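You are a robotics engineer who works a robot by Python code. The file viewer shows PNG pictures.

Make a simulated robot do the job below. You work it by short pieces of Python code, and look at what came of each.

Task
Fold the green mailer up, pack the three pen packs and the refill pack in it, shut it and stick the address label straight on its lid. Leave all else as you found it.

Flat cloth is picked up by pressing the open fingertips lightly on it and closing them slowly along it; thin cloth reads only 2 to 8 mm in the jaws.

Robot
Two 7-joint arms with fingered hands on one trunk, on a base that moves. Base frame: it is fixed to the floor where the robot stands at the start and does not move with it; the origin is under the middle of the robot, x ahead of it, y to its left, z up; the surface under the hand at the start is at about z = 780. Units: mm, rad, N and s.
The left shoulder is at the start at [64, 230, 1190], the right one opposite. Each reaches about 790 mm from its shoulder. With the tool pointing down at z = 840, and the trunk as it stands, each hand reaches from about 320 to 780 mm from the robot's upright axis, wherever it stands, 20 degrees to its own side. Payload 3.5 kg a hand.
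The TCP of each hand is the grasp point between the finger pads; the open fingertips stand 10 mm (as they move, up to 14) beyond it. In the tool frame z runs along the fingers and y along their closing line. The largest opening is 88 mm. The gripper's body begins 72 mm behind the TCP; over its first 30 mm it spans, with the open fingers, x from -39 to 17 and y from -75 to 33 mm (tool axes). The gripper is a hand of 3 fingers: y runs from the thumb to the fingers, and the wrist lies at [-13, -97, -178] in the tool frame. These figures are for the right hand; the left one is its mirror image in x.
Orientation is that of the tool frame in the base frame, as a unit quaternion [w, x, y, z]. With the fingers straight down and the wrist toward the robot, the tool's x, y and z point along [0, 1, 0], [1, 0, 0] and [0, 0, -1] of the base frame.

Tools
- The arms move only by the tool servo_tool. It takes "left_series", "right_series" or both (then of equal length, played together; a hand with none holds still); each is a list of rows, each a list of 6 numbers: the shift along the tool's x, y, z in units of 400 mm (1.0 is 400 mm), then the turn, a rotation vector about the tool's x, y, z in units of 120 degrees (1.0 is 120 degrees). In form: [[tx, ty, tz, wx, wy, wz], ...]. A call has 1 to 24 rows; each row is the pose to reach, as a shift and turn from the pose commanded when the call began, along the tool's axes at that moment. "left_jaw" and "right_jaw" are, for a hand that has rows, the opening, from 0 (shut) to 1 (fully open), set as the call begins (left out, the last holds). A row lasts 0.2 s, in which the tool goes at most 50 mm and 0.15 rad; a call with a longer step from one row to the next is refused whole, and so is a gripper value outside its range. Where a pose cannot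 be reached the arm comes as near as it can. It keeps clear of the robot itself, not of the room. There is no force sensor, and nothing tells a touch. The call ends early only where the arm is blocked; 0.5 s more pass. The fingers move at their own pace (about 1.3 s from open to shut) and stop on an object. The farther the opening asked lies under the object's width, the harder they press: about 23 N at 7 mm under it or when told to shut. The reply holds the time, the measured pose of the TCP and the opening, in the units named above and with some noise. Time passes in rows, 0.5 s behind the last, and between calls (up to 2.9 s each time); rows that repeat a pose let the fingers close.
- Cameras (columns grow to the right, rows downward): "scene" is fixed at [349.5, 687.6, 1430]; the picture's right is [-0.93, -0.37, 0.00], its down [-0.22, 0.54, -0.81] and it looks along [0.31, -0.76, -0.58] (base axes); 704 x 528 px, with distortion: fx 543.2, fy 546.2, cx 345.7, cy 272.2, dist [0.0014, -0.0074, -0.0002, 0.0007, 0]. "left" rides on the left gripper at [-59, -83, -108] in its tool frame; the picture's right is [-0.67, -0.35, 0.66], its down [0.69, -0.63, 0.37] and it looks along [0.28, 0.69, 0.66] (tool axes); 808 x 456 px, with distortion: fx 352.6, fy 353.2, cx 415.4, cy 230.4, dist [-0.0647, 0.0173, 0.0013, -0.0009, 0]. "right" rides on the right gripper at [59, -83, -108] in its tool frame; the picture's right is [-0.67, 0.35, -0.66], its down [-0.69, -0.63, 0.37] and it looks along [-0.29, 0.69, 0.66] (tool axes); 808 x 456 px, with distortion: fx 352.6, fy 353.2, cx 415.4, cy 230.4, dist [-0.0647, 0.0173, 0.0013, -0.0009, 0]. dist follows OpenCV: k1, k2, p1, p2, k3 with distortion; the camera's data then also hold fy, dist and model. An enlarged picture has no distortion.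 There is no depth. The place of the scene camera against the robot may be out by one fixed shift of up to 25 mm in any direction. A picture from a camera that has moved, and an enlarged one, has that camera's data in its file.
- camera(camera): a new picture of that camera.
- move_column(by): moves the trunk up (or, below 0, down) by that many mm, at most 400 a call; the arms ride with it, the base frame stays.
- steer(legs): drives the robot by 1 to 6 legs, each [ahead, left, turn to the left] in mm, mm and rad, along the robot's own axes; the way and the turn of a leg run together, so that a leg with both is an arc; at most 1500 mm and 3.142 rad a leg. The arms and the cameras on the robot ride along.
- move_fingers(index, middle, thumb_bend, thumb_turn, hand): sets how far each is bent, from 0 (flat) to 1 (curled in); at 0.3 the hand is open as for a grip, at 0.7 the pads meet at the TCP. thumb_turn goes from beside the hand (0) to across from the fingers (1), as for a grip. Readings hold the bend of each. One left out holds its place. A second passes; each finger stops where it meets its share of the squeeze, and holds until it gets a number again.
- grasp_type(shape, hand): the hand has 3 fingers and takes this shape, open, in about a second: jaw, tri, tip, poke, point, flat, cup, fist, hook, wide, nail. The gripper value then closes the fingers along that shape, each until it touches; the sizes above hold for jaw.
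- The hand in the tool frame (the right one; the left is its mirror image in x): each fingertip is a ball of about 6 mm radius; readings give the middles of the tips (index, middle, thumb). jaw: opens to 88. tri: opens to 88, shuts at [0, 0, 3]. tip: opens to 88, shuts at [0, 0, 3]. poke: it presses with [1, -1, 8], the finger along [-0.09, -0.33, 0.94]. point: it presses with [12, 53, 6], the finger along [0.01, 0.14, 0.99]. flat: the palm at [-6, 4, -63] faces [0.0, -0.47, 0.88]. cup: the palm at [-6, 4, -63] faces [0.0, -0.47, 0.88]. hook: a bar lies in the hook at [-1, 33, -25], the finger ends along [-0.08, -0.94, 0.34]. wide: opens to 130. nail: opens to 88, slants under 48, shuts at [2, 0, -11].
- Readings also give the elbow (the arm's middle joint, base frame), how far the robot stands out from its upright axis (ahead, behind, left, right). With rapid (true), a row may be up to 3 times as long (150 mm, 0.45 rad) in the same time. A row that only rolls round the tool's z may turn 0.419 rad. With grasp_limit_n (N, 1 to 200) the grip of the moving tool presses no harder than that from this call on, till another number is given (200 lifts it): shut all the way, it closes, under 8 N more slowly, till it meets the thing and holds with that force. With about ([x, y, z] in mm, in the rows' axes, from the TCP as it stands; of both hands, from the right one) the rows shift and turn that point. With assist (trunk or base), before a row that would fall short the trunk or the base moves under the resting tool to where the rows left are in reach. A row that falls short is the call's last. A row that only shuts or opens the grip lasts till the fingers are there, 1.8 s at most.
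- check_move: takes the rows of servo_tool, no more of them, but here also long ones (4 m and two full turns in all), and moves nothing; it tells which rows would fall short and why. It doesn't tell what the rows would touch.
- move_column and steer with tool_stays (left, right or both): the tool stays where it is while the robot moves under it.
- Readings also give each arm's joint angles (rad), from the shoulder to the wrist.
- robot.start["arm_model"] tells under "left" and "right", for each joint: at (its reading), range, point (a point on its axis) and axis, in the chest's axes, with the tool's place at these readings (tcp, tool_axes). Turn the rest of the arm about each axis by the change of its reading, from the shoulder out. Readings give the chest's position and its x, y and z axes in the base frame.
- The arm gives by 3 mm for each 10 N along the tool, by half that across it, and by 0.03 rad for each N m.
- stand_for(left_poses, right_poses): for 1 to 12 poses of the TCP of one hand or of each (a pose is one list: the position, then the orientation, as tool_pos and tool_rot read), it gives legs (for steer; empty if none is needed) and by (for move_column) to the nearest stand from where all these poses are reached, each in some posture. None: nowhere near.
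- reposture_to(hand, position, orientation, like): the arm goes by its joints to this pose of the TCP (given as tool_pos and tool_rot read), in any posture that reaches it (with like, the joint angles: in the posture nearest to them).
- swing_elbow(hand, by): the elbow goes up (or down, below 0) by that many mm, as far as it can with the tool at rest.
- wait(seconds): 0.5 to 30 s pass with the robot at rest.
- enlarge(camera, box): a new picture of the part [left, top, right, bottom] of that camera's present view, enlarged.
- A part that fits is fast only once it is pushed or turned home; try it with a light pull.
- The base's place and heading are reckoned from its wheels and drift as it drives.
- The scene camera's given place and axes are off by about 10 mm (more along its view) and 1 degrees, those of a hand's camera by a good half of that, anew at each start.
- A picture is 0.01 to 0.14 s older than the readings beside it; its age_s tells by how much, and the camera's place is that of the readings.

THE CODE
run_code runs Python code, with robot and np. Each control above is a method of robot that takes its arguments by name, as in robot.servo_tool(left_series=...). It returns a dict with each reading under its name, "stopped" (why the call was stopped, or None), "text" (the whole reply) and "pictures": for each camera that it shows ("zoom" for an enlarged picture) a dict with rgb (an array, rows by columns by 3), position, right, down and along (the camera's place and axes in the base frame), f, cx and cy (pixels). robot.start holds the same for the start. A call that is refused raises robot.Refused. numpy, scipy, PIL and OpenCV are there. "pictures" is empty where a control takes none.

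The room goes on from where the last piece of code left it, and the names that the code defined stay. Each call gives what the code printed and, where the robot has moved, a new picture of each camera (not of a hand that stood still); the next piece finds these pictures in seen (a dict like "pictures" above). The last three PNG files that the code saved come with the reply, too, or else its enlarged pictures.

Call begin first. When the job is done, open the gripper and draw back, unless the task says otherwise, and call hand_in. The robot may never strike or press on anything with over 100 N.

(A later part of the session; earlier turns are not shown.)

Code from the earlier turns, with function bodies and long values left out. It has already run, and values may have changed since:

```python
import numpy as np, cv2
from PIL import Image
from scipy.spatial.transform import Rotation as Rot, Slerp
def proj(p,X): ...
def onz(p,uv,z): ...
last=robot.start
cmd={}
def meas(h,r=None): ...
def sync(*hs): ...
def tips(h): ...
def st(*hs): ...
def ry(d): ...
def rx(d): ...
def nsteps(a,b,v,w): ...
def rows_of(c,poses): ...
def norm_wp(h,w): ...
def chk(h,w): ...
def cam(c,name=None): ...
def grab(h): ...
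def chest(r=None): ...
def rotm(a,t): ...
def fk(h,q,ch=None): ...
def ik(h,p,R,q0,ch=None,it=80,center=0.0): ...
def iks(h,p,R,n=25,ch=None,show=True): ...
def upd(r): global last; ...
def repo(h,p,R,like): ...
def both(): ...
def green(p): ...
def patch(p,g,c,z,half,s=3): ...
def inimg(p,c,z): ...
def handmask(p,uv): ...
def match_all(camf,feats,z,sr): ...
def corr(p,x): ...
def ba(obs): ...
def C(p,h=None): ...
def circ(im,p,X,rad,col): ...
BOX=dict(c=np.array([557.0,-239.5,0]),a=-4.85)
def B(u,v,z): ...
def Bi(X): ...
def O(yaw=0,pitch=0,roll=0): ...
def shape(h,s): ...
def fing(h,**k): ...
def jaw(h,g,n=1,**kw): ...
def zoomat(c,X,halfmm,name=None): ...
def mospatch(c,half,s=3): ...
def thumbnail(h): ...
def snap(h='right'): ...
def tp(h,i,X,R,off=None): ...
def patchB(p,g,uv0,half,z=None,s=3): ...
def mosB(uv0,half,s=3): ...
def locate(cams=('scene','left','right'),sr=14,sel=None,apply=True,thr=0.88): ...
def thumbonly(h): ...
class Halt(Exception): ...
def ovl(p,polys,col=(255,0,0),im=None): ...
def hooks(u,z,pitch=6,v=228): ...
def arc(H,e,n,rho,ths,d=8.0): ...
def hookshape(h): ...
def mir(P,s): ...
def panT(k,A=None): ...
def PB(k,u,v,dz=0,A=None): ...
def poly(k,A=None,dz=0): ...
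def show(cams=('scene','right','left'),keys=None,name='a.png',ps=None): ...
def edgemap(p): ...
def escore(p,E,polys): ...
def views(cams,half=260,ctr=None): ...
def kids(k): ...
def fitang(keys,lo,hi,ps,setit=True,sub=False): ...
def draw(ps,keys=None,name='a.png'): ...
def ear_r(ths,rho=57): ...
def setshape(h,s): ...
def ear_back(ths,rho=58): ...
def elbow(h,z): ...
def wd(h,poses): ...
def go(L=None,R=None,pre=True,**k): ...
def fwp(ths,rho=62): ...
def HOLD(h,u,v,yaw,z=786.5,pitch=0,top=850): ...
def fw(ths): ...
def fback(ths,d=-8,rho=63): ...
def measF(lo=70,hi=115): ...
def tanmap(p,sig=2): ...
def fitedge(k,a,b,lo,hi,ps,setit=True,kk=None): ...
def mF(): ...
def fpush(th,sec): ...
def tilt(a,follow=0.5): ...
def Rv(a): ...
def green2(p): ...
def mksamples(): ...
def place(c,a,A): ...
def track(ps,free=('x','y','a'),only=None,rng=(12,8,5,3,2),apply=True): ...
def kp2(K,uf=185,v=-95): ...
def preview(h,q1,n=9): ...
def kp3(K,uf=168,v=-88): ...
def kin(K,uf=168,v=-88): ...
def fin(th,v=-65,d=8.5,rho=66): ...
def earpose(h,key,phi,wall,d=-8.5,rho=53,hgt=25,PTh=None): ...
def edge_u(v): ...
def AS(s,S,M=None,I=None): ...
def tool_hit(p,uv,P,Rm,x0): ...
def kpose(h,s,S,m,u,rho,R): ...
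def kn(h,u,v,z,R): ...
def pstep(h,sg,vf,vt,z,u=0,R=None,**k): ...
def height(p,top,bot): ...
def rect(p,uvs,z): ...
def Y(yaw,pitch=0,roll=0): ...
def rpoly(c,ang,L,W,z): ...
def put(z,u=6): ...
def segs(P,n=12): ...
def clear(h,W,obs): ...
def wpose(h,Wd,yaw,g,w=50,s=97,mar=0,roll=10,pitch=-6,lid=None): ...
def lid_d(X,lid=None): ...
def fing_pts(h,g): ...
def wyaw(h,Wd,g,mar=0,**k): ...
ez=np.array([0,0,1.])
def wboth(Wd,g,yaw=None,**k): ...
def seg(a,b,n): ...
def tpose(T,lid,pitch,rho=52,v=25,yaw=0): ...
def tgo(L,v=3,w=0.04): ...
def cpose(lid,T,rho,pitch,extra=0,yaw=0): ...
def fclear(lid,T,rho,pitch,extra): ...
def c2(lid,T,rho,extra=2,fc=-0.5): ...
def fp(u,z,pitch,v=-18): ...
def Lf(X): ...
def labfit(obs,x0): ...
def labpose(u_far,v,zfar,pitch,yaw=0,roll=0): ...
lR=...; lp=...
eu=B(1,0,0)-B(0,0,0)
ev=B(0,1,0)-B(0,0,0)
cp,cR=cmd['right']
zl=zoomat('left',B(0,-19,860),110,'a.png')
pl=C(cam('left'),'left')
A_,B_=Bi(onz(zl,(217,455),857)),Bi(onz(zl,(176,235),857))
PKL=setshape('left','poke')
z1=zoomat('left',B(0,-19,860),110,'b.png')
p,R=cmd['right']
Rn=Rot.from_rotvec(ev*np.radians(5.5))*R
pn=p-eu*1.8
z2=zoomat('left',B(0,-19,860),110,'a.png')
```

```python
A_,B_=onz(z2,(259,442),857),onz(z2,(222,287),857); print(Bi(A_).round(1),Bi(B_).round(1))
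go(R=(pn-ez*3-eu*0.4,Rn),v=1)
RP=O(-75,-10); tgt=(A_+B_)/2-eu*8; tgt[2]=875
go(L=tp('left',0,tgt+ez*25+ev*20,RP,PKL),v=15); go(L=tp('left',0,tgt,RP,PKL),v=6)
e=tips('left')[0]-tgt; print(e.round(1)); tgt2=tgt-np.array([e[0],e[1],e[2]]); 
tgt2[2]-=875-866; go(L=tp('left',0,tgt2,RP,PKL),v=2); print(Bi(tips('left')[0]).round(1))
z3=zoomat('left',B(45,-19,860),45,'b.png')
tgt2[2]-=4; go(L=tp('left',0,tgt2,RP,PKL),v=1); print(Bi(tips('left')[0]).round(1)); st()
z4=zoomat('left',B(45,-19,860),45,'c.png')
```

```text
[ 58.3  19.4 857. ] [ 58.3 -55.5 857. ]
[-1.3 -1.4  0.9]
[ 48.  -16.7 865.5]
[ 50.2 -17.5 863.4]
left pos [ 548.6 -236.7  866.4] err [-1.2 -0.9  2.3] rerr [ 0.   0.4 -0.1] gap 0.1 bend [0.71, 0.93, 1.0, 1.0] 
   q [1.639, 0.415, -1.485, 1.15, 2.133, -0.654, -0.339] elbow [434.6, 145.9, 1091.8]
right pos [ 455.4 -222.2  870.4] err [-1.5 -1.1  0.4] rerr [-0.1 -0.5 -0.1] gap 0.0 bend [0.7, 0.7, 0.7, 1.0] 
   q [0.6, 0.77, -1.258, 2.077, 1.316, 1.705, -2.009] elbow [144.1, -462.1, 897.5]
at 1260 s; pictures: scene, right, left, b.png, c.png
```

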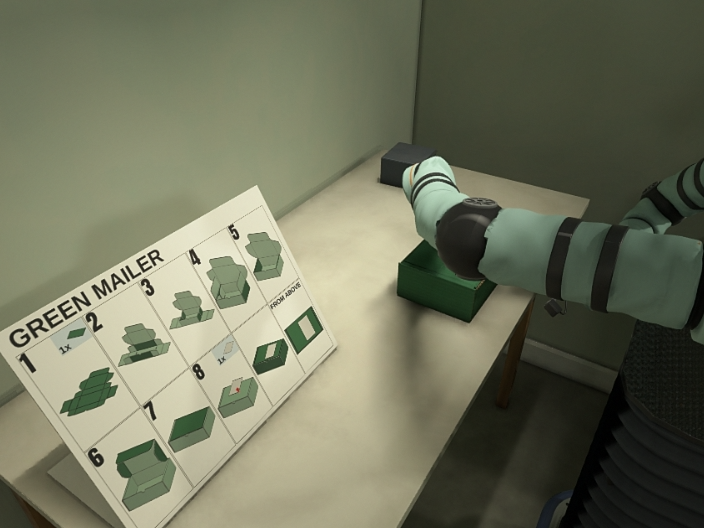

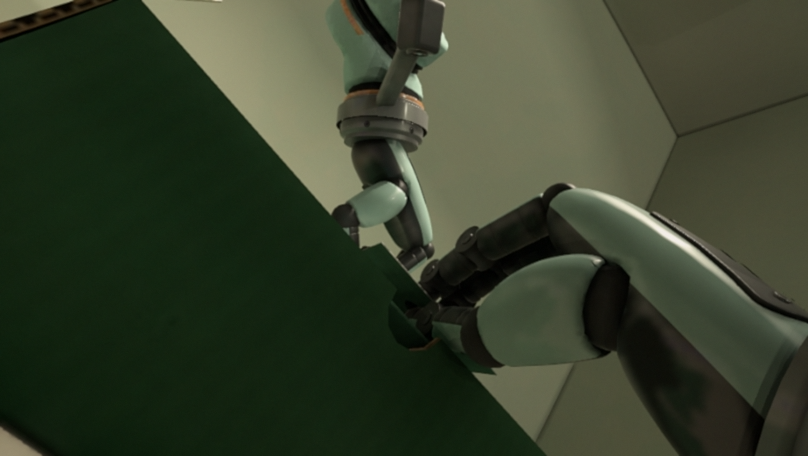

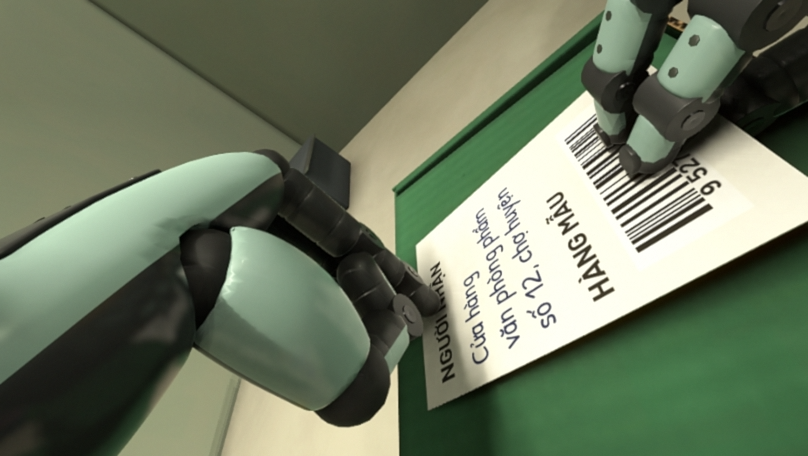

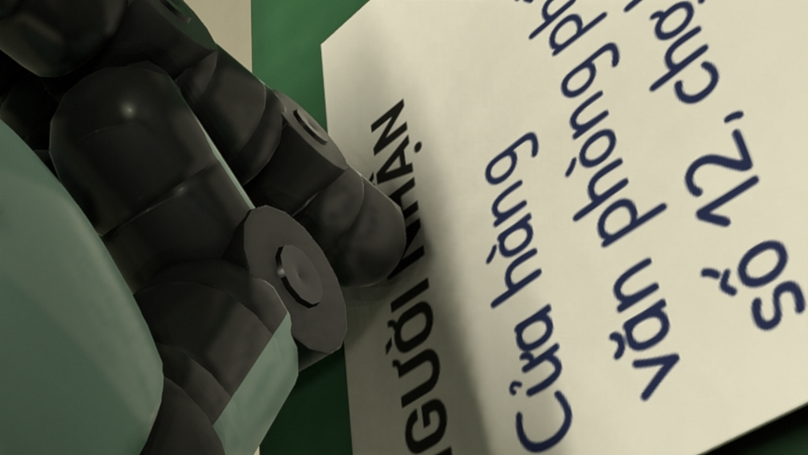

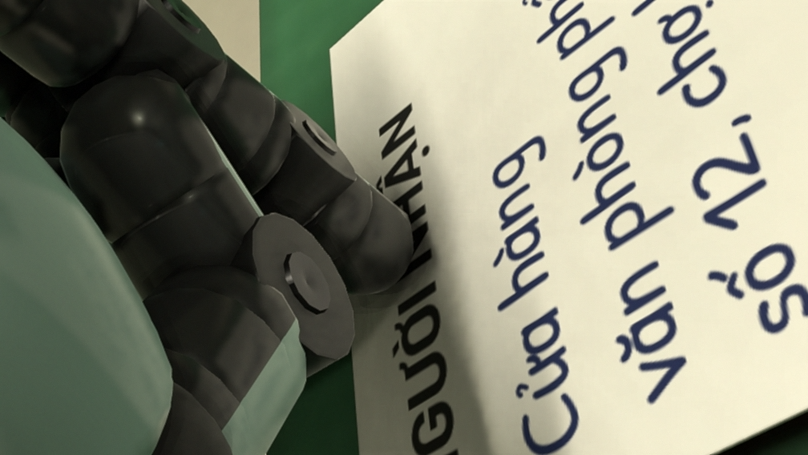

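```python
import inspect
st()
for h in ('left','right'):
    print(h, [np.round(Bi(t),1) for t in tips(h)])
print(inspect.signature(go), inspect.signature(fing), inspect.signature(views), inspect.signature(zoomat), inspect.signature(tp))
print(last.keys())
print(last['text'][:2500])
```

```text
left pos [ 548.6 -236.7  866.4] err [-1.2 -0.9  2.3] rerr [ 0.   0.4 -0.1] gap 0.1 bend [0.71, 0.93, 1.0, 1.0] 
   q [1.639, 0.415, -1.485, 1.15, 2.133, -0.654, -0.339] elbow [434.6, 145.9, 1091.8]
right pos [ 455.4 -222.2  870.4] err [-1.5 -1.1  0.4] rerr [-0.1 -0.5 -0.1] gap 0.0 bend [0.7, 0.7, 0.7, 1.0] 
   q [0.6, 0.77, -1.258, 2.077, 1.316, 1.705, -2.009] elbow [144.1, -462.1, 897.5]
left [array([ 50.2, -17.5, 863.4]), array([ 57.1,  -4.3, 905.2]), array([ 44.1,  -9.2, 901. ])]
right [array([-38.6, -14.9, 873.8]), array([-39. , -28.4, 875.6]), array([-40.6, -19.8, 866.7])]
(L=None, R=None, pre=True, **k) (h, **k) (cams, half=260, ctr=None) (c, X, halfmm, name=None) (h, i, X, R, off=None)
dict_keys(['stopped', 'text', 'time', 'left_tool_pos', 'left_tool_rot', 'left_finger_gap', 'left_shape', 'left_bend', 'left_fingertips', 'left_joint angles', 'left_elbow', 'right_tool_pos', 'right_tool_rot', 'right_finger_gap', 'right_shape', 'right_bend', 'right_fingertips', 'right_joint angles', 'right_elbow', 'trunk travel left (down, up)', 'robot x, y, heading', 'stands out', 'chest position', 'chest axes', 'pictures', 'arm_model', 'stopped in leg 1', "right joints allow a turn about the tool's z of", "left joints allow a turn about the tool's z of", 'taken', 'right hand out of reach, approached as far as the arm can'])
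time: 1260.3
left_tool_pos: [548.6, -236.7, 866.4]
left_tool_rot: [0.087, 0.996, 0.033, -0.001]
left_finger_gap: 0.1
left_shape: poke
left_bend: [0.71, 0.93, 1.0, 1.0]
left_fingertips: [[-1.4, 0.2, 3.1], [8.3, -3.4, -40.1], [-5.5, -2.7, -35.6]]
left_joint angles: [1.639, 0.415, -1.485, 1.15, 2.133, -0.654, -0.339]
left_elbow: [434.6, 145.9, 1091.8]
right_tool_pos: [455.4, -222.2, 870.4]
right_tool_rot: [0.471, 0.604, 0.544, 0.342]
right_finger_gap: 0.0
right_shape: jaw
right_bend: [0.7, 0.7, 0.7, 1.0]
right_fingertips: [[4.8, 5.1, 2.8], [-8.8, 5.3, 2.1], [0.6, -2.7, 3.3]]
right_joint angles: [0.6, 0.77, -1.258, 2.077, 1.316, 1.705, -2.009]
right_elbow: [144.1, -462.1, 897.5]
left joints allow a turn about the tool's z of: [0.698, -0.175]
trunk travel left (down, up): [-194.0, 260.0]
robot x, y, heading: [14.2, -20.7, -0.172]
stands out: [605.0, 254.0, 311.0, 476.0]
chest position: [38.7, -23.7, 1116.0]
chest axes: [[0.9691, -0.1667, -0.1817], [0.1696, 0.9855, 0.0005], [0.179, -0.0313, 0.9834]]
at 1260 s; pictures: none, as the robot has not moved
```

```python
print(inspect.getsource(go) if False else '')
views(['left','right'],half=120,ctr=B(0,-19,862))
```

```text
at 1260 s; pictures: none, as the robot has not moved
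```

```python
from PIL import Image
for c in ('left','right','scene'):
    r=robot.camera(camera=c)
    Image.fromarray(r['pictures'][c]['rgb']).save(f'/tmp/now_{c}.png')
import os
print(os.getcwd())
for c in ('left','right','scene'):
    Image.open(f'/tmp/now_{c}.png').save(f'now_{c}.png')
```

```text
/workdir/runs/start0
at 1260 s; pictures: now_left.png, now_right.png, now_scene.png
```

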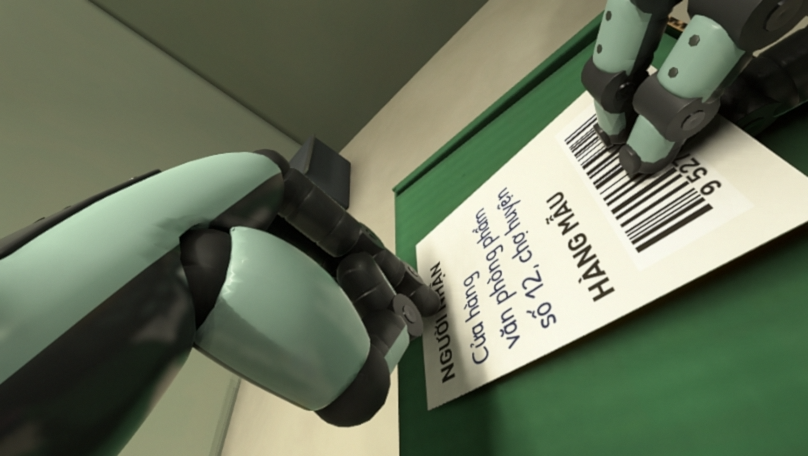

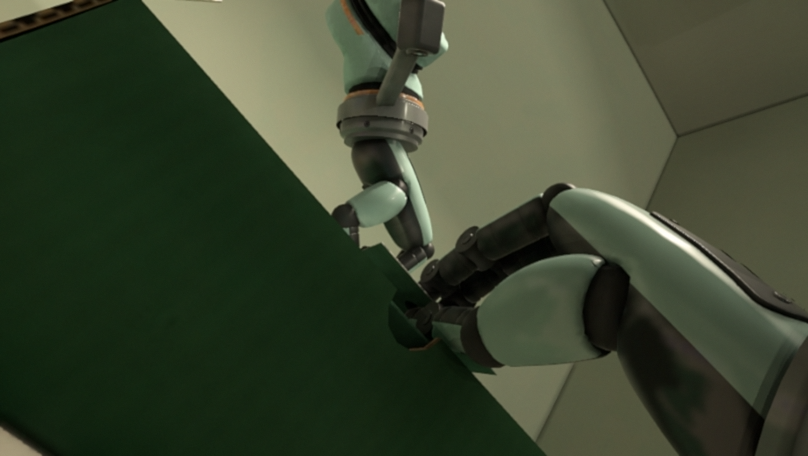

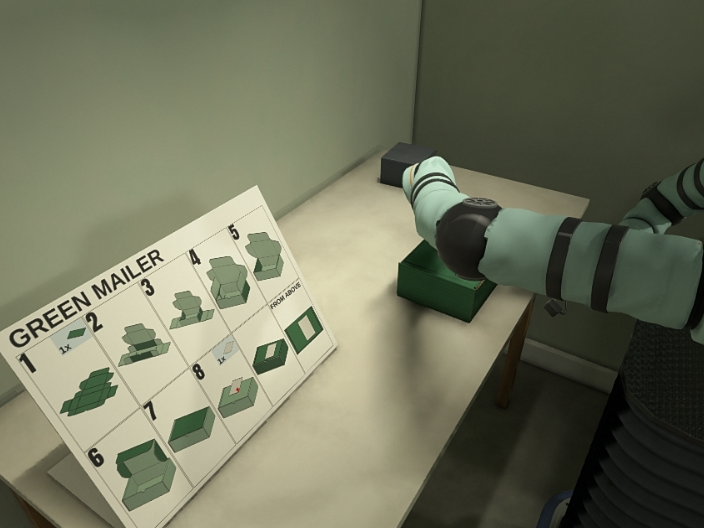

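```python
fing('right',index=0.6,middle=0.6)
st()
for h in ('left','right'):
    print(h, [np.round(Bi(t),1) for t in tips(h)])
r=robot.camera(camera='left'); Image.fromarray(r['pictures']['left']['rgb']).save('now_left.png')
```

```text
left pos [ 548.7 -236.6  866.5] err [-1.1 -0.8  2.4] rerr [-0.1  0.3 -0.1] gap 0.1 bend [0.71, 0.93, 1.0, 1.0] 
   q [1.639, 0.415, -1.485, 1.15, 2.131, -0.653, -0.337] elbow [434.6, 145.9, 1091.8]
right pos [ 455.2 -222.   870.4] err [-1.7 -0.9  0.4] rerr [-0.  -0.3  0. ] gap 5.9 bend [0.62, 0.62, 0.7, 1.0] 
   q [0.6, 0.77, -1.258, 2.077, 1.316, 1.705, -2.011] elbow [144.1, -462.1, 897.5]
left [array([ 50.3, -17.4, 863.5]), array([ 57.1,  -4.1, 905.3]), array([ 44.1,  -9.1, 901.1])]
right [array([-35.3, -13.8, 884.2]), array([-35.5, -27.5, 884. ]), array([-41.3, -21.1, 864.7])]
at 1262 s; pictures: scene, right, now_left.png
```

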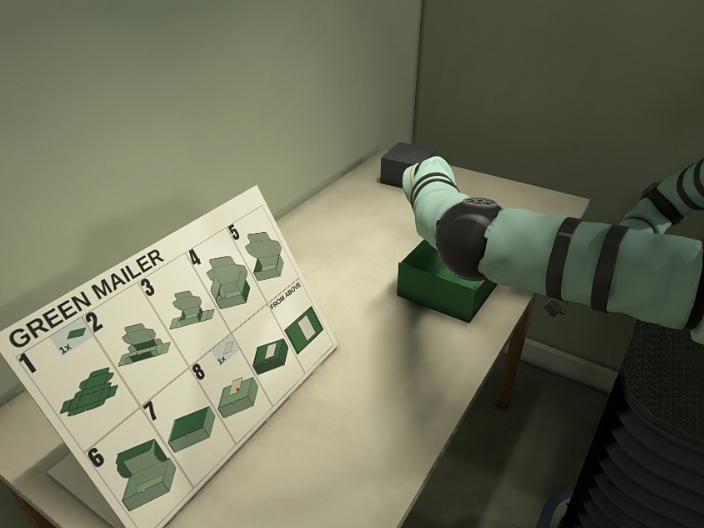

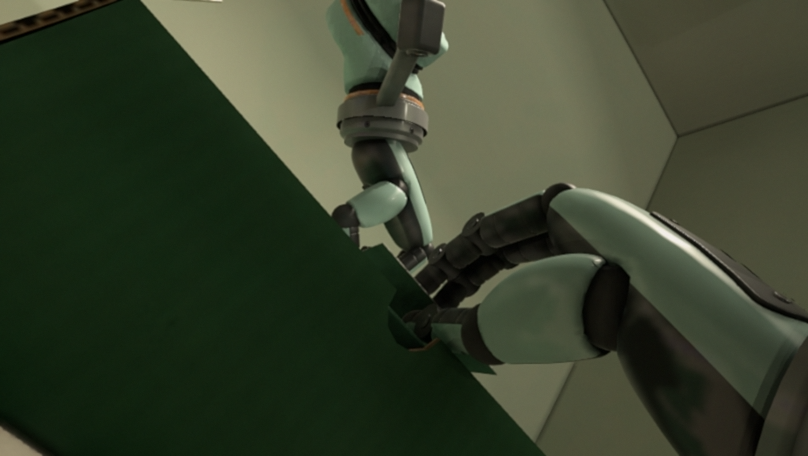

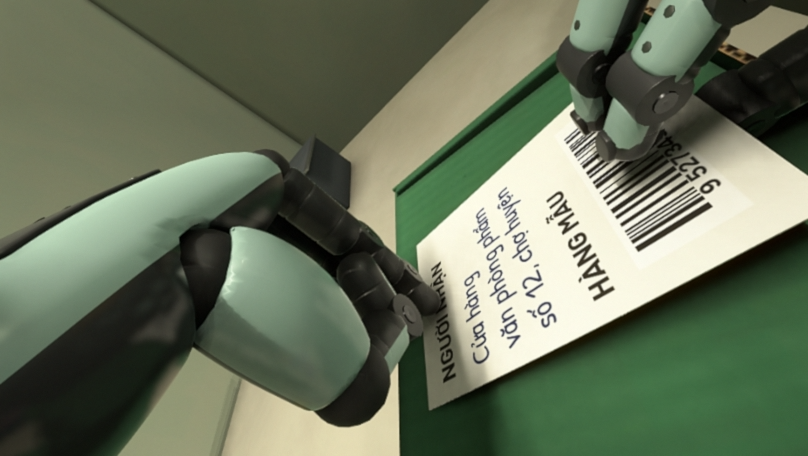

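```python
p0,R0=cmd['right']
print(p0, Bi(p0))
print(chk('right',[(p0-eu*12,R0),(p0-eu*25,R0),(p0-eu*45+ez*3,R0)]))
print(wd('right',[(p0-eu*12,R0),(p0-eu*25,R0),(p0-eu*45+ez*3,R0)]))
```

```text
[ 456.886 -221.117  870.   ] [-41.578 -18.772 870.   ]
every row is in reach
right fingertips at the last pose, as now bent (base frame): [[421.0, -207.0, 887.0], [418.0, -221.0, 887.0], [413.0, -213.0, 868.0]]
[344, 337, 325]
at 1262 s; pictures: scene
```

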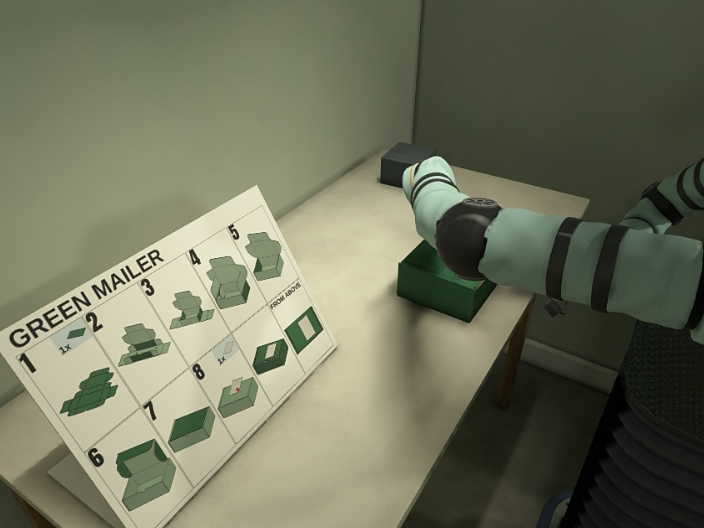

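```python
go(R=[(p0-eu*10,R0)],v=3)
st()
for h in ('left','right'):
    print(h, [np.round(Bi(t),1) for t in tips(h)])
r=robot.camera(camera='left'); Image.fromarray(r['pictures']['left']['rgb']).save('now_left.png')
```

```text
left pos [ 549.7 -236.6  866.1] err [-0.1 -0.8  2. ] rerr [ 0.   0.2 -0. ] gap 0.1 bend [0.74, 0.93, 1.0, 1.0] 
   q [1.639, 0.414, -1.487, 1.148, 2.131, -0.651, -0.337] elbow [434.6, 145.9, 1091.8]
right pos [ 447. -218.  871.] err [-0.1  1.2  1. ] rerr [-0.  -0.3  0. ] gap 6.3 bend [0.61, 0.62, 0.7, 1.0] 
   q [0.576, 0.764, -1.258, 2.1, 1.292, 1.71, -2.033] elbow [138.2, -458.6, 897.4]
left [array([ 47.9, -11.1, 865.2]), array([ 58.,  -4., 905.]), array([ 45. ,  -9. , 900.7])]
right [array([-44.1, -11.5, 884.8]), array([-44.4, -25.2, 884.6]), array([-50.1, -18.8, 865.3])]
at 1263 s; pictures: scene, right, now_left.png
```

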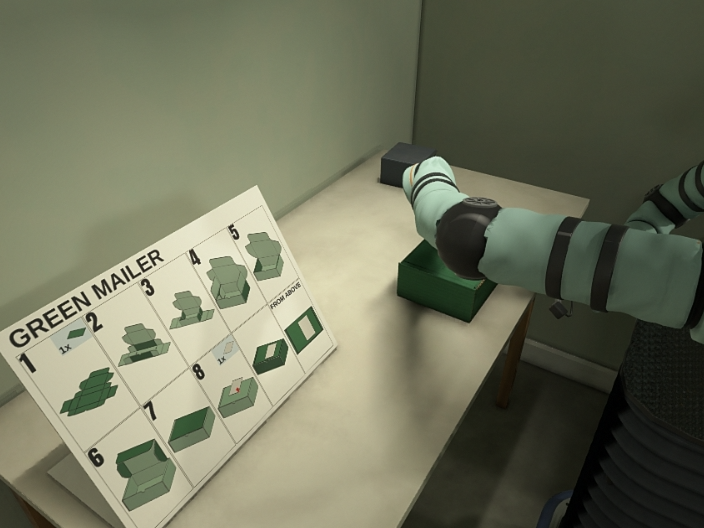

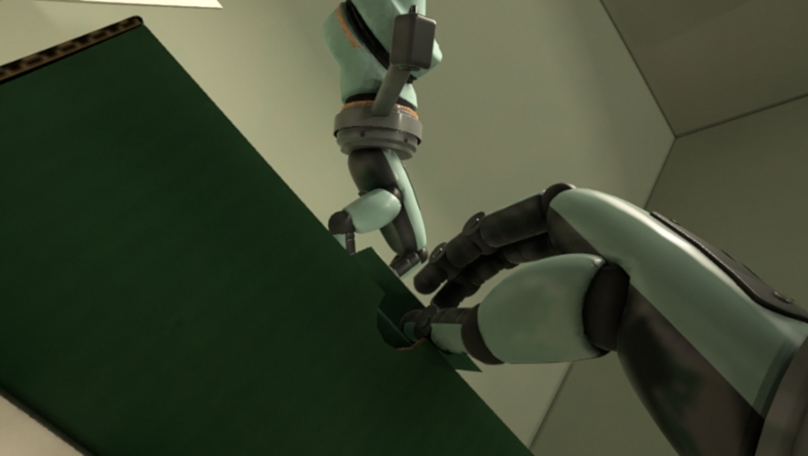

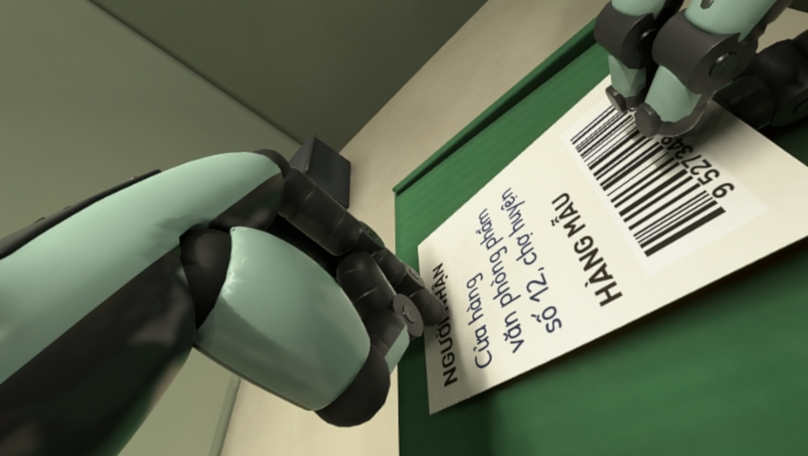

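```python
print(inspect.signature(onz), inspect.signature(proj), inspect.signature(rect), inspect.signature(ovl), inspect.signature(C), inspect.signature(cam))
pl=C(cam('left'),'left')
import cv2
img=pl['rgb'] if isinstance(pl,dict) else None
print(type(pl), list(pl.keys()) if isinstance(pl,dict) else None)
for px in [(417,247),(430,414)]:
    print(np.round(Bi(onz(pl,px,857.5)),1))
for px in [(393,190),(398,400)]:
    print('lid',np.round(Bi(onz(pl,px,857.5)),1))
```

```text
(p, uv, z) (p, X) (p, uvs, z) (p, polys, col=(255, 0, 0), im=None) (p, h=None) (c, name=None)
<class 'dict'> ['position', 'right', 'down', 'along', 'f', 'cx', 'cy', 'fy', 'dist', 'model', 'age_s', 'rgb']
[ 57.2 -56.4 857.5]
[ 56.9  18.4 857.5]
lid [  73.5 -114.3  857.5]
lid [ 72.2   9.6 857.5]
at 1263 s; pictures: none, as the robot has not moved
```

```python
im=pl['rgb'].copy()
g=im.astype(float)
# white mask edge points on the label's left long edge
def edgepts(im,xs,y0,y1,down=True):
    out=[]
    for x in xs:
        col=im[y0(x):y1(x),x,0].astype(float)
        d=np.diff(col)
        k=np.argmin(d) if down else np.argmax(d)
        w=np.abs(d[max(k-1,0):k+2]); ks=np.arange(max(k-1,0),k+2)[:len(w)]
        out.append((x,y0(x)+0.5+(w*ks).sum()/w.sum()))
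    return out
e1=edgepts(im,range(450,800,30),lambda x:int(414-(x-430)*0.48)-12,lambda x:int(414-(x-430)*0.48)+12,True)
e2=edgepts(im,range(430,590,20),lambda x:int(247-(x-417)*0.9)-12,lambda x:int(247-(x-417)*0.9)+12,False)
def onplane(p,uv,P0,n):
    a=onz(p,uv,900.);b=onz(p,uv,850.)
    t=((P0-a)@n)/((b-a)@n); return a+t*(b-a)
for tilt in (6,7,8,9):
    n=ez*np.cos(np.radians(tilt))+eu*np.sin(np.radians(tilt))
    P0=B(57,0,857.5)
    A=np.array([Bi(onplane(pl,q,P0,n)) for q in e1]);Bq=np.array([Bi(onplane(pl,q,P0,n)) for q in e2])
    k1=np.polyfit(A[:,0],A[:,1],1);k2=np.polyfit(Bq[:,0],Bq[:,1],1)
    print(tilt,np.degrees(k1[0]).round(2),k1[1].round(1),np.degrees(k2[0]).round(2),k2[1].round(1),A[-1].round(1),Bq[-1].round(1))
```

```text
6 0.38 18.2 1.24 -58.6 [-43.2  17.9 868. ] [-29.4 -59.3 866.6]
7 -0.07 18.6 -0.14 -57.3 [-42.8  18.7 869.8] [-29.3 -57.2 868.1]
8 -0.53 19.1 -1.53 -55.9 [-42.4  19.5 871.5] [-29.3 -55.2 869.6]
9 -0.98 19.5 -2.92 -54.5 [-42.1  20.3 873.2] [-29.2 -53.1 871.2]
at 1263 s; pictures: none, as the robot has not moved
```

```python
go(R=[(p0-eu*18,R0)],v=2)
r=robot.camera(camera='left'); Image.fromarray(r['pictures']['left']['rgb']).save('a_left.png')
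for h in ('left','right'):
    print(h, [np.round(Bi(t),1) for t in tips(h)])
go(R=[(p0-eu*28,R0)],v=2)
st()
for h in ('left','right'):
    print(h, [np.round(Bi(t),1) for t in tips(h)])
r=robot.camera(camera='left'); Image.fromarray(r['pictures']['left']['rgb']).save('now_left.png')
```

```text
left [array([ 47. ,  -6.9, 866.7]), array([ 57.6,  -3.1, 905.2]), array([ 44.6,  -8.1, 901. ])]
right [array([-53.4, -12.2, 883.2]), array([-53.7, -25.9, 883. ]), array([-59.7, -20. , 864.5])]
left pos [ 549.1 -235.4  865.9] err [-0.7  0.4  1.8] rerr [ 0.1  0.4 -0.3] gap 0.1 bend [0.73, 0.93, 1.0, 1.0] 
   q [1.637, 0.414, -1.489, 1.148, 2.129, -0.653, -0.337] elbow [431.0, 142.0, 1093.5]
right pos [ 427.8 -214.4  871.6] err [-1.6  1.3  1.6] rerr [-0.  -0.3  0. ] gap 6.2 bend [0.59, 0.6, 0.7, 1.0] 
   q [0.525, 0.763, -1.262, 2.138, 1.243, 1.717, -2.063] elbow [123.4, -461.7, 890.5]
left [array([ 47.2, -11.7, 865.3]), array([ 57.4,  -3. , 904.8]), array([ 44.4,  -7.9, 900.6])]
right [array([-62.7, -11.9, 885.7]), array([-63.2, -26. , 887.8]), array([-69.9, -16.7, 866.5])]
at 1267 s; pictures: scene, right, a_left.png, now_left.png
```

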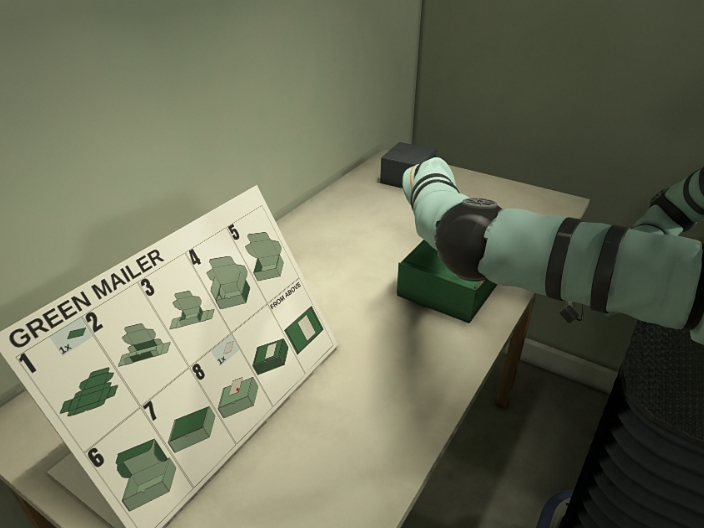

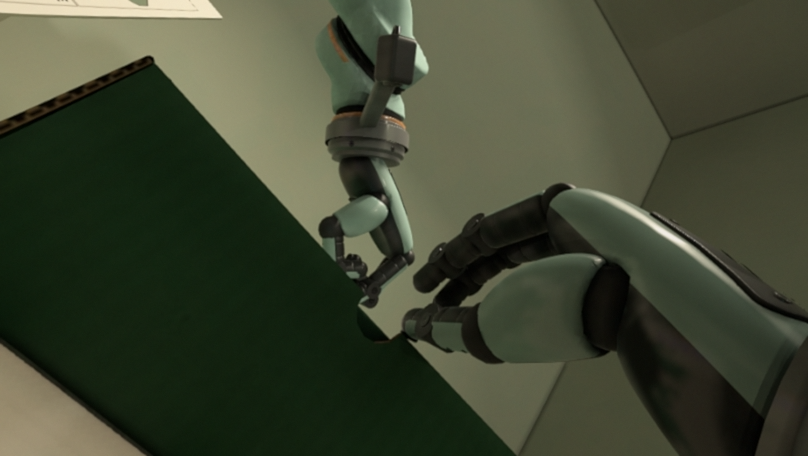

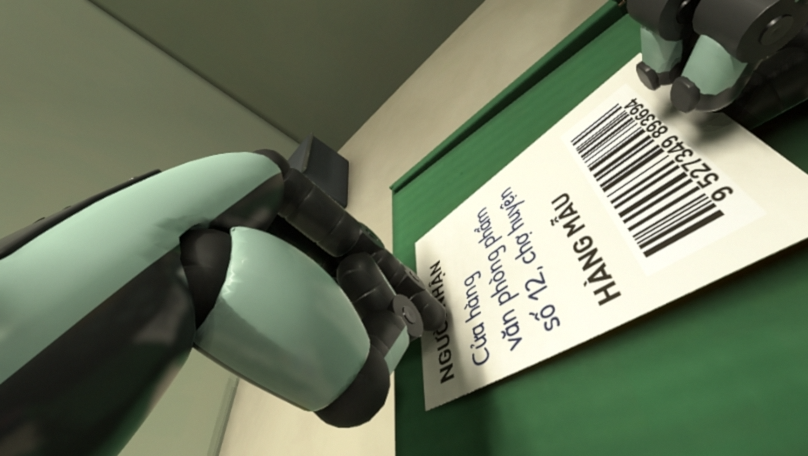

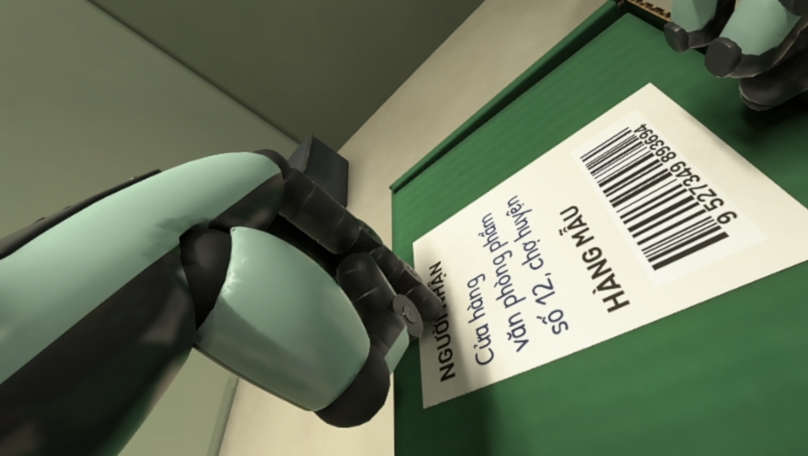

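```python
pl=C(cam('left'),'left'); im=pl['rgb']
def lidz(u): return 857.3-(57-u)*(2.3/125)
n=ez*np.cos(np.radians(1.05))-eu*np.sin(np.radians(1.05))
P0=B(57,0,857.5)
for px in [(413,242),(423,408),(650,82)]:
    print(np.round(Bi(onplane(pl,px,P0,n)),1))
e1=edgepts(im,range(450,800,30),lambda x:int(408-(x-423)*0.385)-10,lambda x:int(408-(x-423)*0.385)+10,True)
e2=edgepts(im,range(430,640,20),lambda x:int(242-(x-413)*0.675)-10,lambda x:int(242-(x-413)*0.675)+10,False)
A=np.array([Bi(onplane(pl,q,P0,n)) for q in e1]);Bq=np.array([Bi(onplane(pl,q,P0,n)) for q in e2])
k1=np.polyfit(A[:,0],A[:,1],1);k2=np.polyfit(Bq[:,0],Bq[:,1],1)
print(np.degrees(k1[0]).round(2),k1[1].round(1),np.degrees(k2[0]).round(2),k2[1].round(1))
for px in [(390,188),(394,440),(615,2)]:
    print('lid',np.round(Bi(onz(pl,px,857.5)),1))
w=[(p0-eu*45+ez*8,R0),(p0-eu*55+ez*60-ev*40,R0),(p0-eu*50+ez*120-ev*130,R0)]
print(chk('right',w), wd('right',w))
```

```text
[ 56.3 -58.1 857.5]
[ 56.8  17.4 857.5]
[-56.1 -56.2 855.4]
-0.36 17.8 -1.0 -57.3
lid [  72.3 -114.4  857.5]
lid [ 71.2  24.1 857.5]
lid [ -71.6 -111.6  857.5]
right hand would fall short: row 3 (row 3: joint 4 at its end (1 is at the shoulder); short by 43.0 mm and 0.0 rad; the last pose is in reach with the trunk moved by 50.0 mm; with assist the robot looks for a place from which the rows are in reach)
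right fingertips at the last pose, as now bent (base frame): [[392.0, -334.0, 1004.0], [388.0, -349.0, 1006.0], [383.0, -339.0, 985.0]] [320, 261, 212]
at 1267 s; pictures: scene
```

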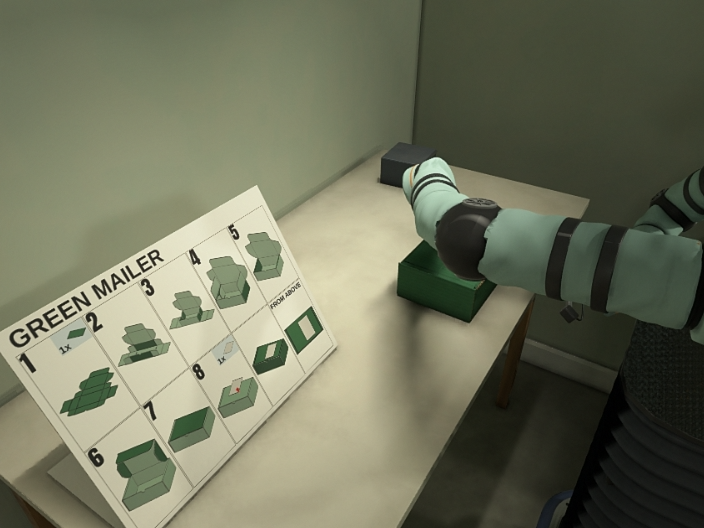

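```python
go(R=[(p0-eu*45+ez*8,R0)],v=8)
print(PKL, tgt2, cmd['left'][0])
for w in ([(p0-eu*45+ez*50,R0),(B(-40,-150,960),O(0,-45)),(B(-30,-220,930),O(0,-20))],
          [(p0-eu*45+ez*40-ev*60,R0),(B(-60,-180,930),O(0,-45)),(B(-50,-220,930),O(0,-20))],):
    print(chk('right',w), wd('right',w))
print(R0.as_matrix().round(2)); print(O(0,-45).as_matrix().round(2))
```

```text
[-1.4  0.2  3.1] [ 548.444 -236.624  861.114] [ 549.791 -235.795  864.132]
right hand would fall short: row 2, 3 (row 2: joint 4 at its end (1 is at the shoulder); short by 57.0 mm and 0.192 rad; another posture of the arm reaches the last pose; with assist the robot looks for a place from which the rows are in reach)
right fingertips at the last pose, as now bent (base frame): [[446.0, -419.0, 933.0], [443.0, -433.0, 933.0], [426.0, -419.0, 926.0]] [287, 224, 275]
right hand would fall short: row 3 (row 3: joint 4, 5 at its end (1 is at the shoulder); short by 13.0 mm and 0.157 rad; another posture of the arm reaches the last pose; with assist the robot looks for a place from which the rows are in reach)
right fingertips at the last pose, as now bent (base frame): [[427.0, -415.0, 932.0], [424.0, -430.0, 933.0], [406.0, -415.0, 926.0]] [279, 226, 256]
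[[ 0.17  0.34  0.92]
 [ 0.98  0.04 -0.19]
 [-0.1   0.94 -0.33]]
[[ 0.19  0.69  0.69]
 [ 0.98 -0.14 -0.14]
 [-0.    0.71 -0.71]]
at 1268 s; pictures: scene, right
```

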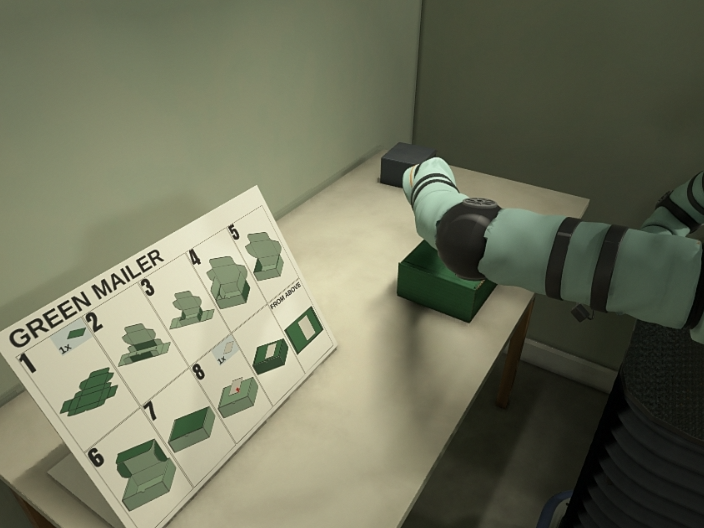

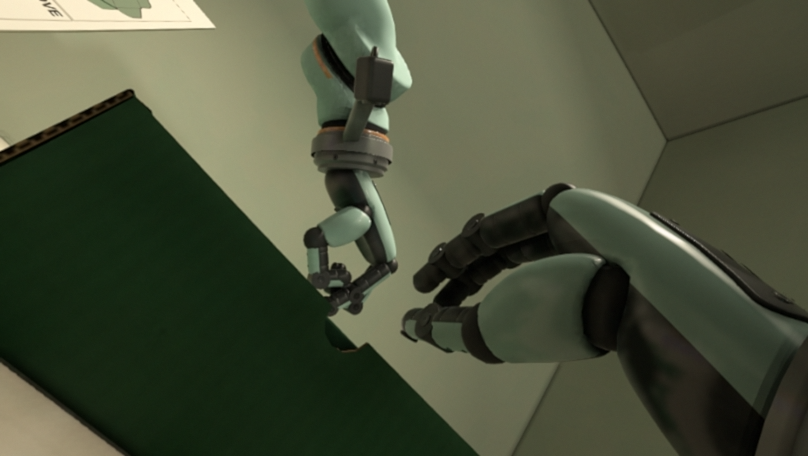

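```python
pL,RL=cmd['left']
go(L=[(pL+ez*25,RL)],v=6)
r=robot.move_column(by=70); upd(r); sync(); st()
p1,R1=cmd['right']
for w in ([(B(-80,-80,950),O(0,-60)),(B(-50,-180,930),O(0,-45)),(B(-20,-230,920),O(0,-30))],
          [(B(-80,-80,950),O(0,-60)),(B(-50,-180,930),O(20,-45)),(B(-20,-230,920),O(40,-30))],):
    print(chk('right',w), wd('right',w))
```

```text
left pos [ 549.3 -235.7  958.1] err [0. 0. 0.] rerr [0. 0. 0.] gap 0.1 bend [0.71, 0.93, 1.0, 1.0] 
   q [1.332, 0.227, -0.909, 0.976, 1.773, -1.093, -0.265] elbow [386.9, 132.5, 1105.7]
right pos [ 411.5 -212.   948.1] err [0. 0. 0.] rerr [0. 0. 0.] gap 6.1 bend [0.59, 0.6, 0.71, 1.0] 
   q [0.126, 0.56, -0.894, 2.105, 1.29, 1.185, -1.908] elbow [14.1, -405.9, 919.3]
every row is in reach
right fingertips at the last pose, as now bent (base frame): [[455.0, -431.0, 925.0], [452.0, -446.0, 926.0], [436.0, -431.0, 915.0]] [302, 305, 336]
every row is in reach
right fingertips at the last pose, as now bent (base frame): [[450.0, -420.0, 925.0], [457.0, -433.0, 926.0], [436.0, -433.0, 915.0]] [302, 334, 419]
at 1271 s; pictures: scene, right, left
```

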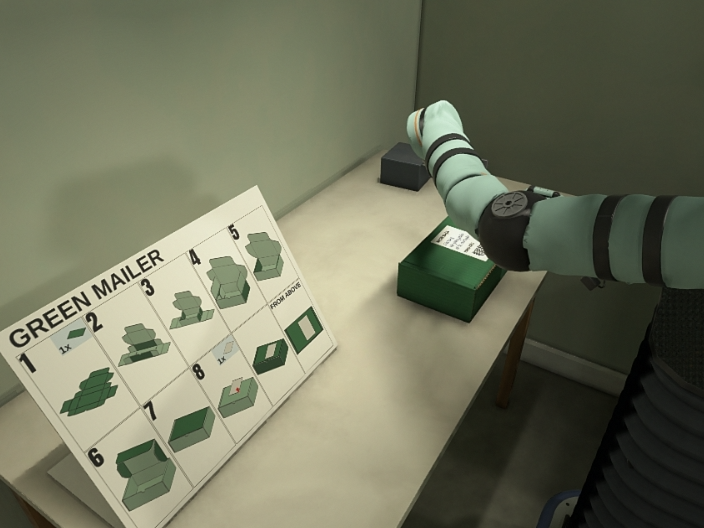

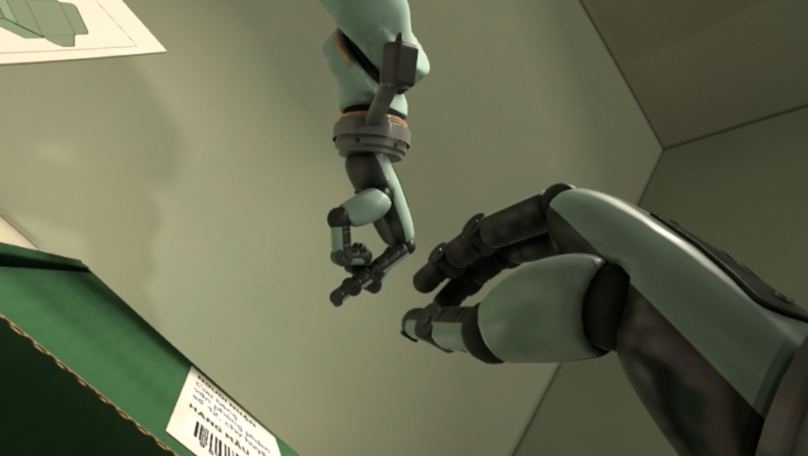

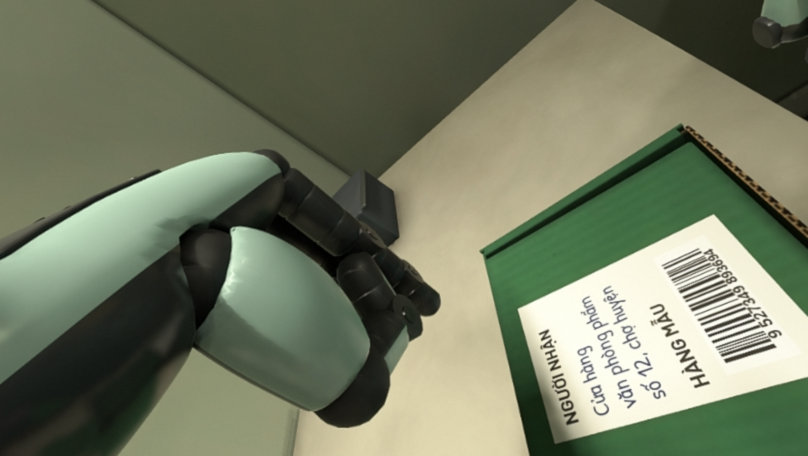

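```python
go(R=[(B(-80,-80,950),O(0,-60)),(B(-50,-180,930),O(20,-45)),(B(-20,-230,920),O(40,-30))])
st()
def PP(u,v,z,R=None):
    R=RP if R is None else R
    return (B(u,v,z)-R.apply(PKL),R)
pts=[(0,-20),(42,-44),(42,4),(-42,4),(-42,-44)]
for u,v in pts:
    print(u,v,wd('left',[PP(u,v,858)]),chk('left',[PP(u,v,880),PP(u,v,858)]))
```

```text
left pos [ 549.5 -234.5  959.9] err [0.2 1.2 1.8] rerr [-0.   0.1 -0.1] gap 0.1 bend [0.71, 0.93, 1.0, 1.0] 
   q [1.33, 0.232, -0.911, 0.986, 1.775, -1.093, -0.264] elbow [388.7, 131.8, 1104.8]
right pos [ 439.5 -432.6  920.2] err [ 2.1 -0.1  0.2] rerr [ 0.3 -0.1  0. ] gap 6.1 bend [0.59, 0.6, 0.71, 1.0] 
   q [0.152, 1.227, -0.279, 1.773, 2.18, -0.487, -0.84] elbow [11.4, -543.5, 1079.8]
0 -20 [528] every row is in reach
left fingertips at the last pose, as now bent (base frame): [[496.0, -229.0, 859.0], [506.0, -219.0, 901.0], [493.0, -221.0, 896.0]]
42 -44 [574] every row is in reach
left fingertips at the last pose, as now bent (base frame): [[533.0, -261.0, 859.0], [542.0, -250.0, 901.0], [529.0, -253.0, 896.0]]
42 4 [555] every row is in reach
left fingertips at the last pose, as now bent (base frame): [[542.0, -214.0, 859.0], [551.0, -203.0, 901.0], [539.0, -206.0, 896.0]]
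-42 4 [483] every row is in reach
left fingertips at the last pose, as now bent (base frame): [[460.0, -198.0, 859.0], [469.0, -187.0, 901.0], [456.0, -190.0, 896.0]]
-42 -44 [505] every row is in reach
left fingertips at the last pose, as now bent (base frame): [[451.0, -245.0, 859.0], [460.0, -234.0, 901.0], [447.0, -237.0, 896.0]]
at 1273 s; pictures: scene, right
```

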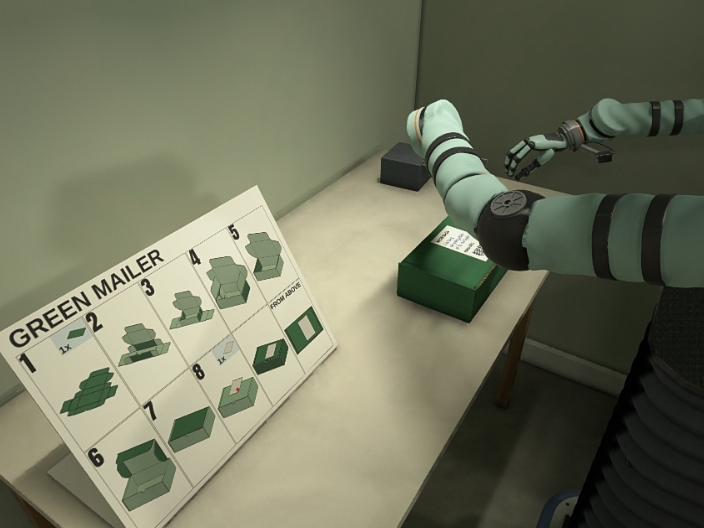

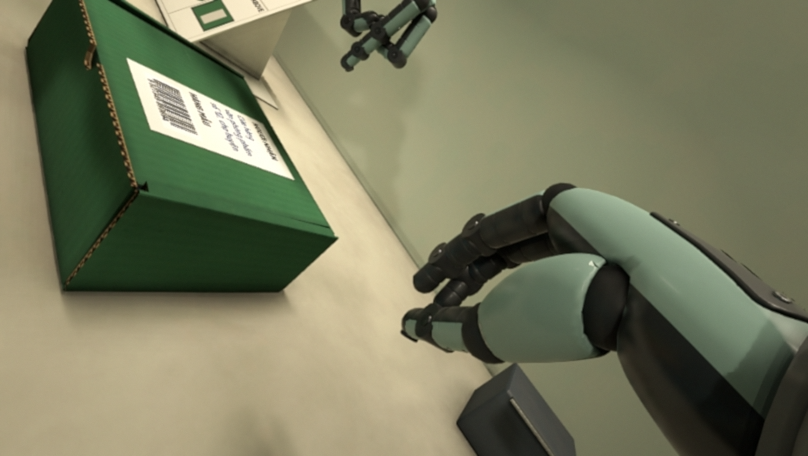

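```python
go(L=[PP(0,-20,885)])
go(L=[PP(0,-20,868)],v=6)
def rep():
    p,R=meas('left')
    print('err',np.round(p-cmd['left'][0],1),'tip',np.round(Bi(tips('left')[0]),1),'bend',last['left_bend'])
rep()
for z in (863,860.5):
    go(L=[PP(0,-20,z)],v=2); rep()
zoomat('right',B(0,-20,857),110,'z1')
```

```text
err [0.1 1.3 1. ] tip [ -0.3 -19.6 869.5] bend [0.71, 0.93, 1.0, 1.0]
err [-1.1  1.1  1.3] tip [ -1.5 -20.  864.8] bend [0.71, 0.93, 1.0, 1.0]
err [-1.7 -0.4  1.6] tip [ -1.8 -21.6 862.6] bend [0.71, 0.93, 1.0, 1.0]
Traceback (most recent call last):
  File "code203", line 9, in <module>
    zoomat('right',B(0,-20,857),110,'z1')
    ~~~~~~^^^^^^^^^^^^^^^^^^^^^^^^^^^^^^^
  File "code16", line 18, in zoomat
    if name: Image.fromarray(z['rgb']).save(name)
             ~~~~~~~~~~~~~~~~~~~~~~~~~~~~~~^^^^^^
ValueError: unknown file extension:
at 1277 s; pictures: scene, left, 1808_zoom.png
```

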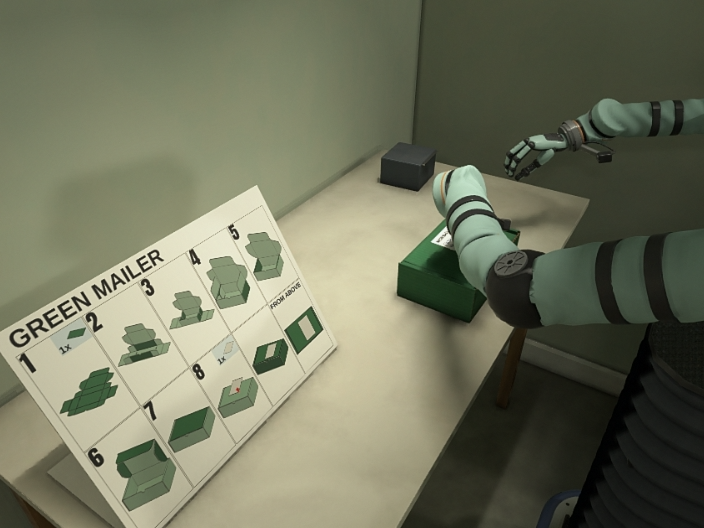

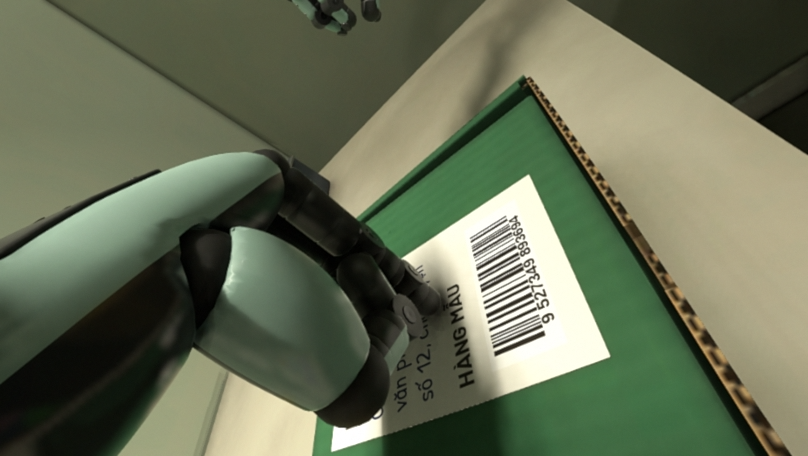

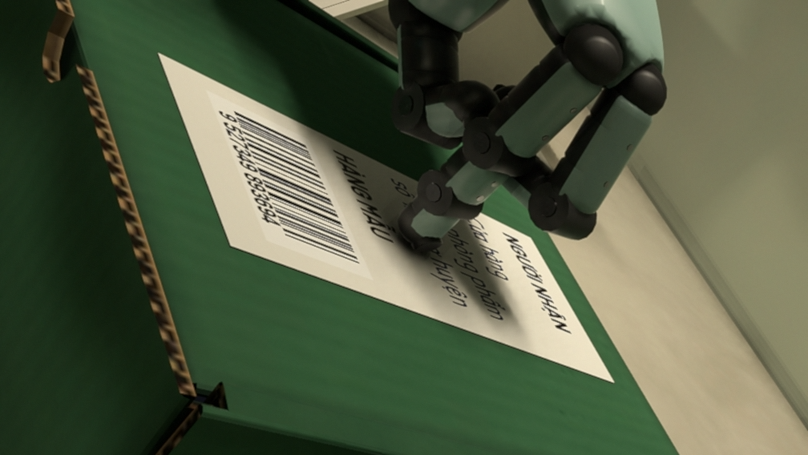

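```python
for z in (858.5,856.5):
    go(L=[PP(0,-20,z)],v=2); rep()
_=zoomat('right',B(0,-20,857),110,'z1.png')
```

```text
err [-1.7 -0.6  3.3] tip [ -2.2 -21.2 863.2] bend [0.71, 0.93, 1.0, 1.0]
err [-1.7 -0.1  5.4] tip [ -2.5 -20.2 861.5] bend [0.71, 0.93, 1.0, 1.0]
at 1278 s; pictures: scene, z1.png
```

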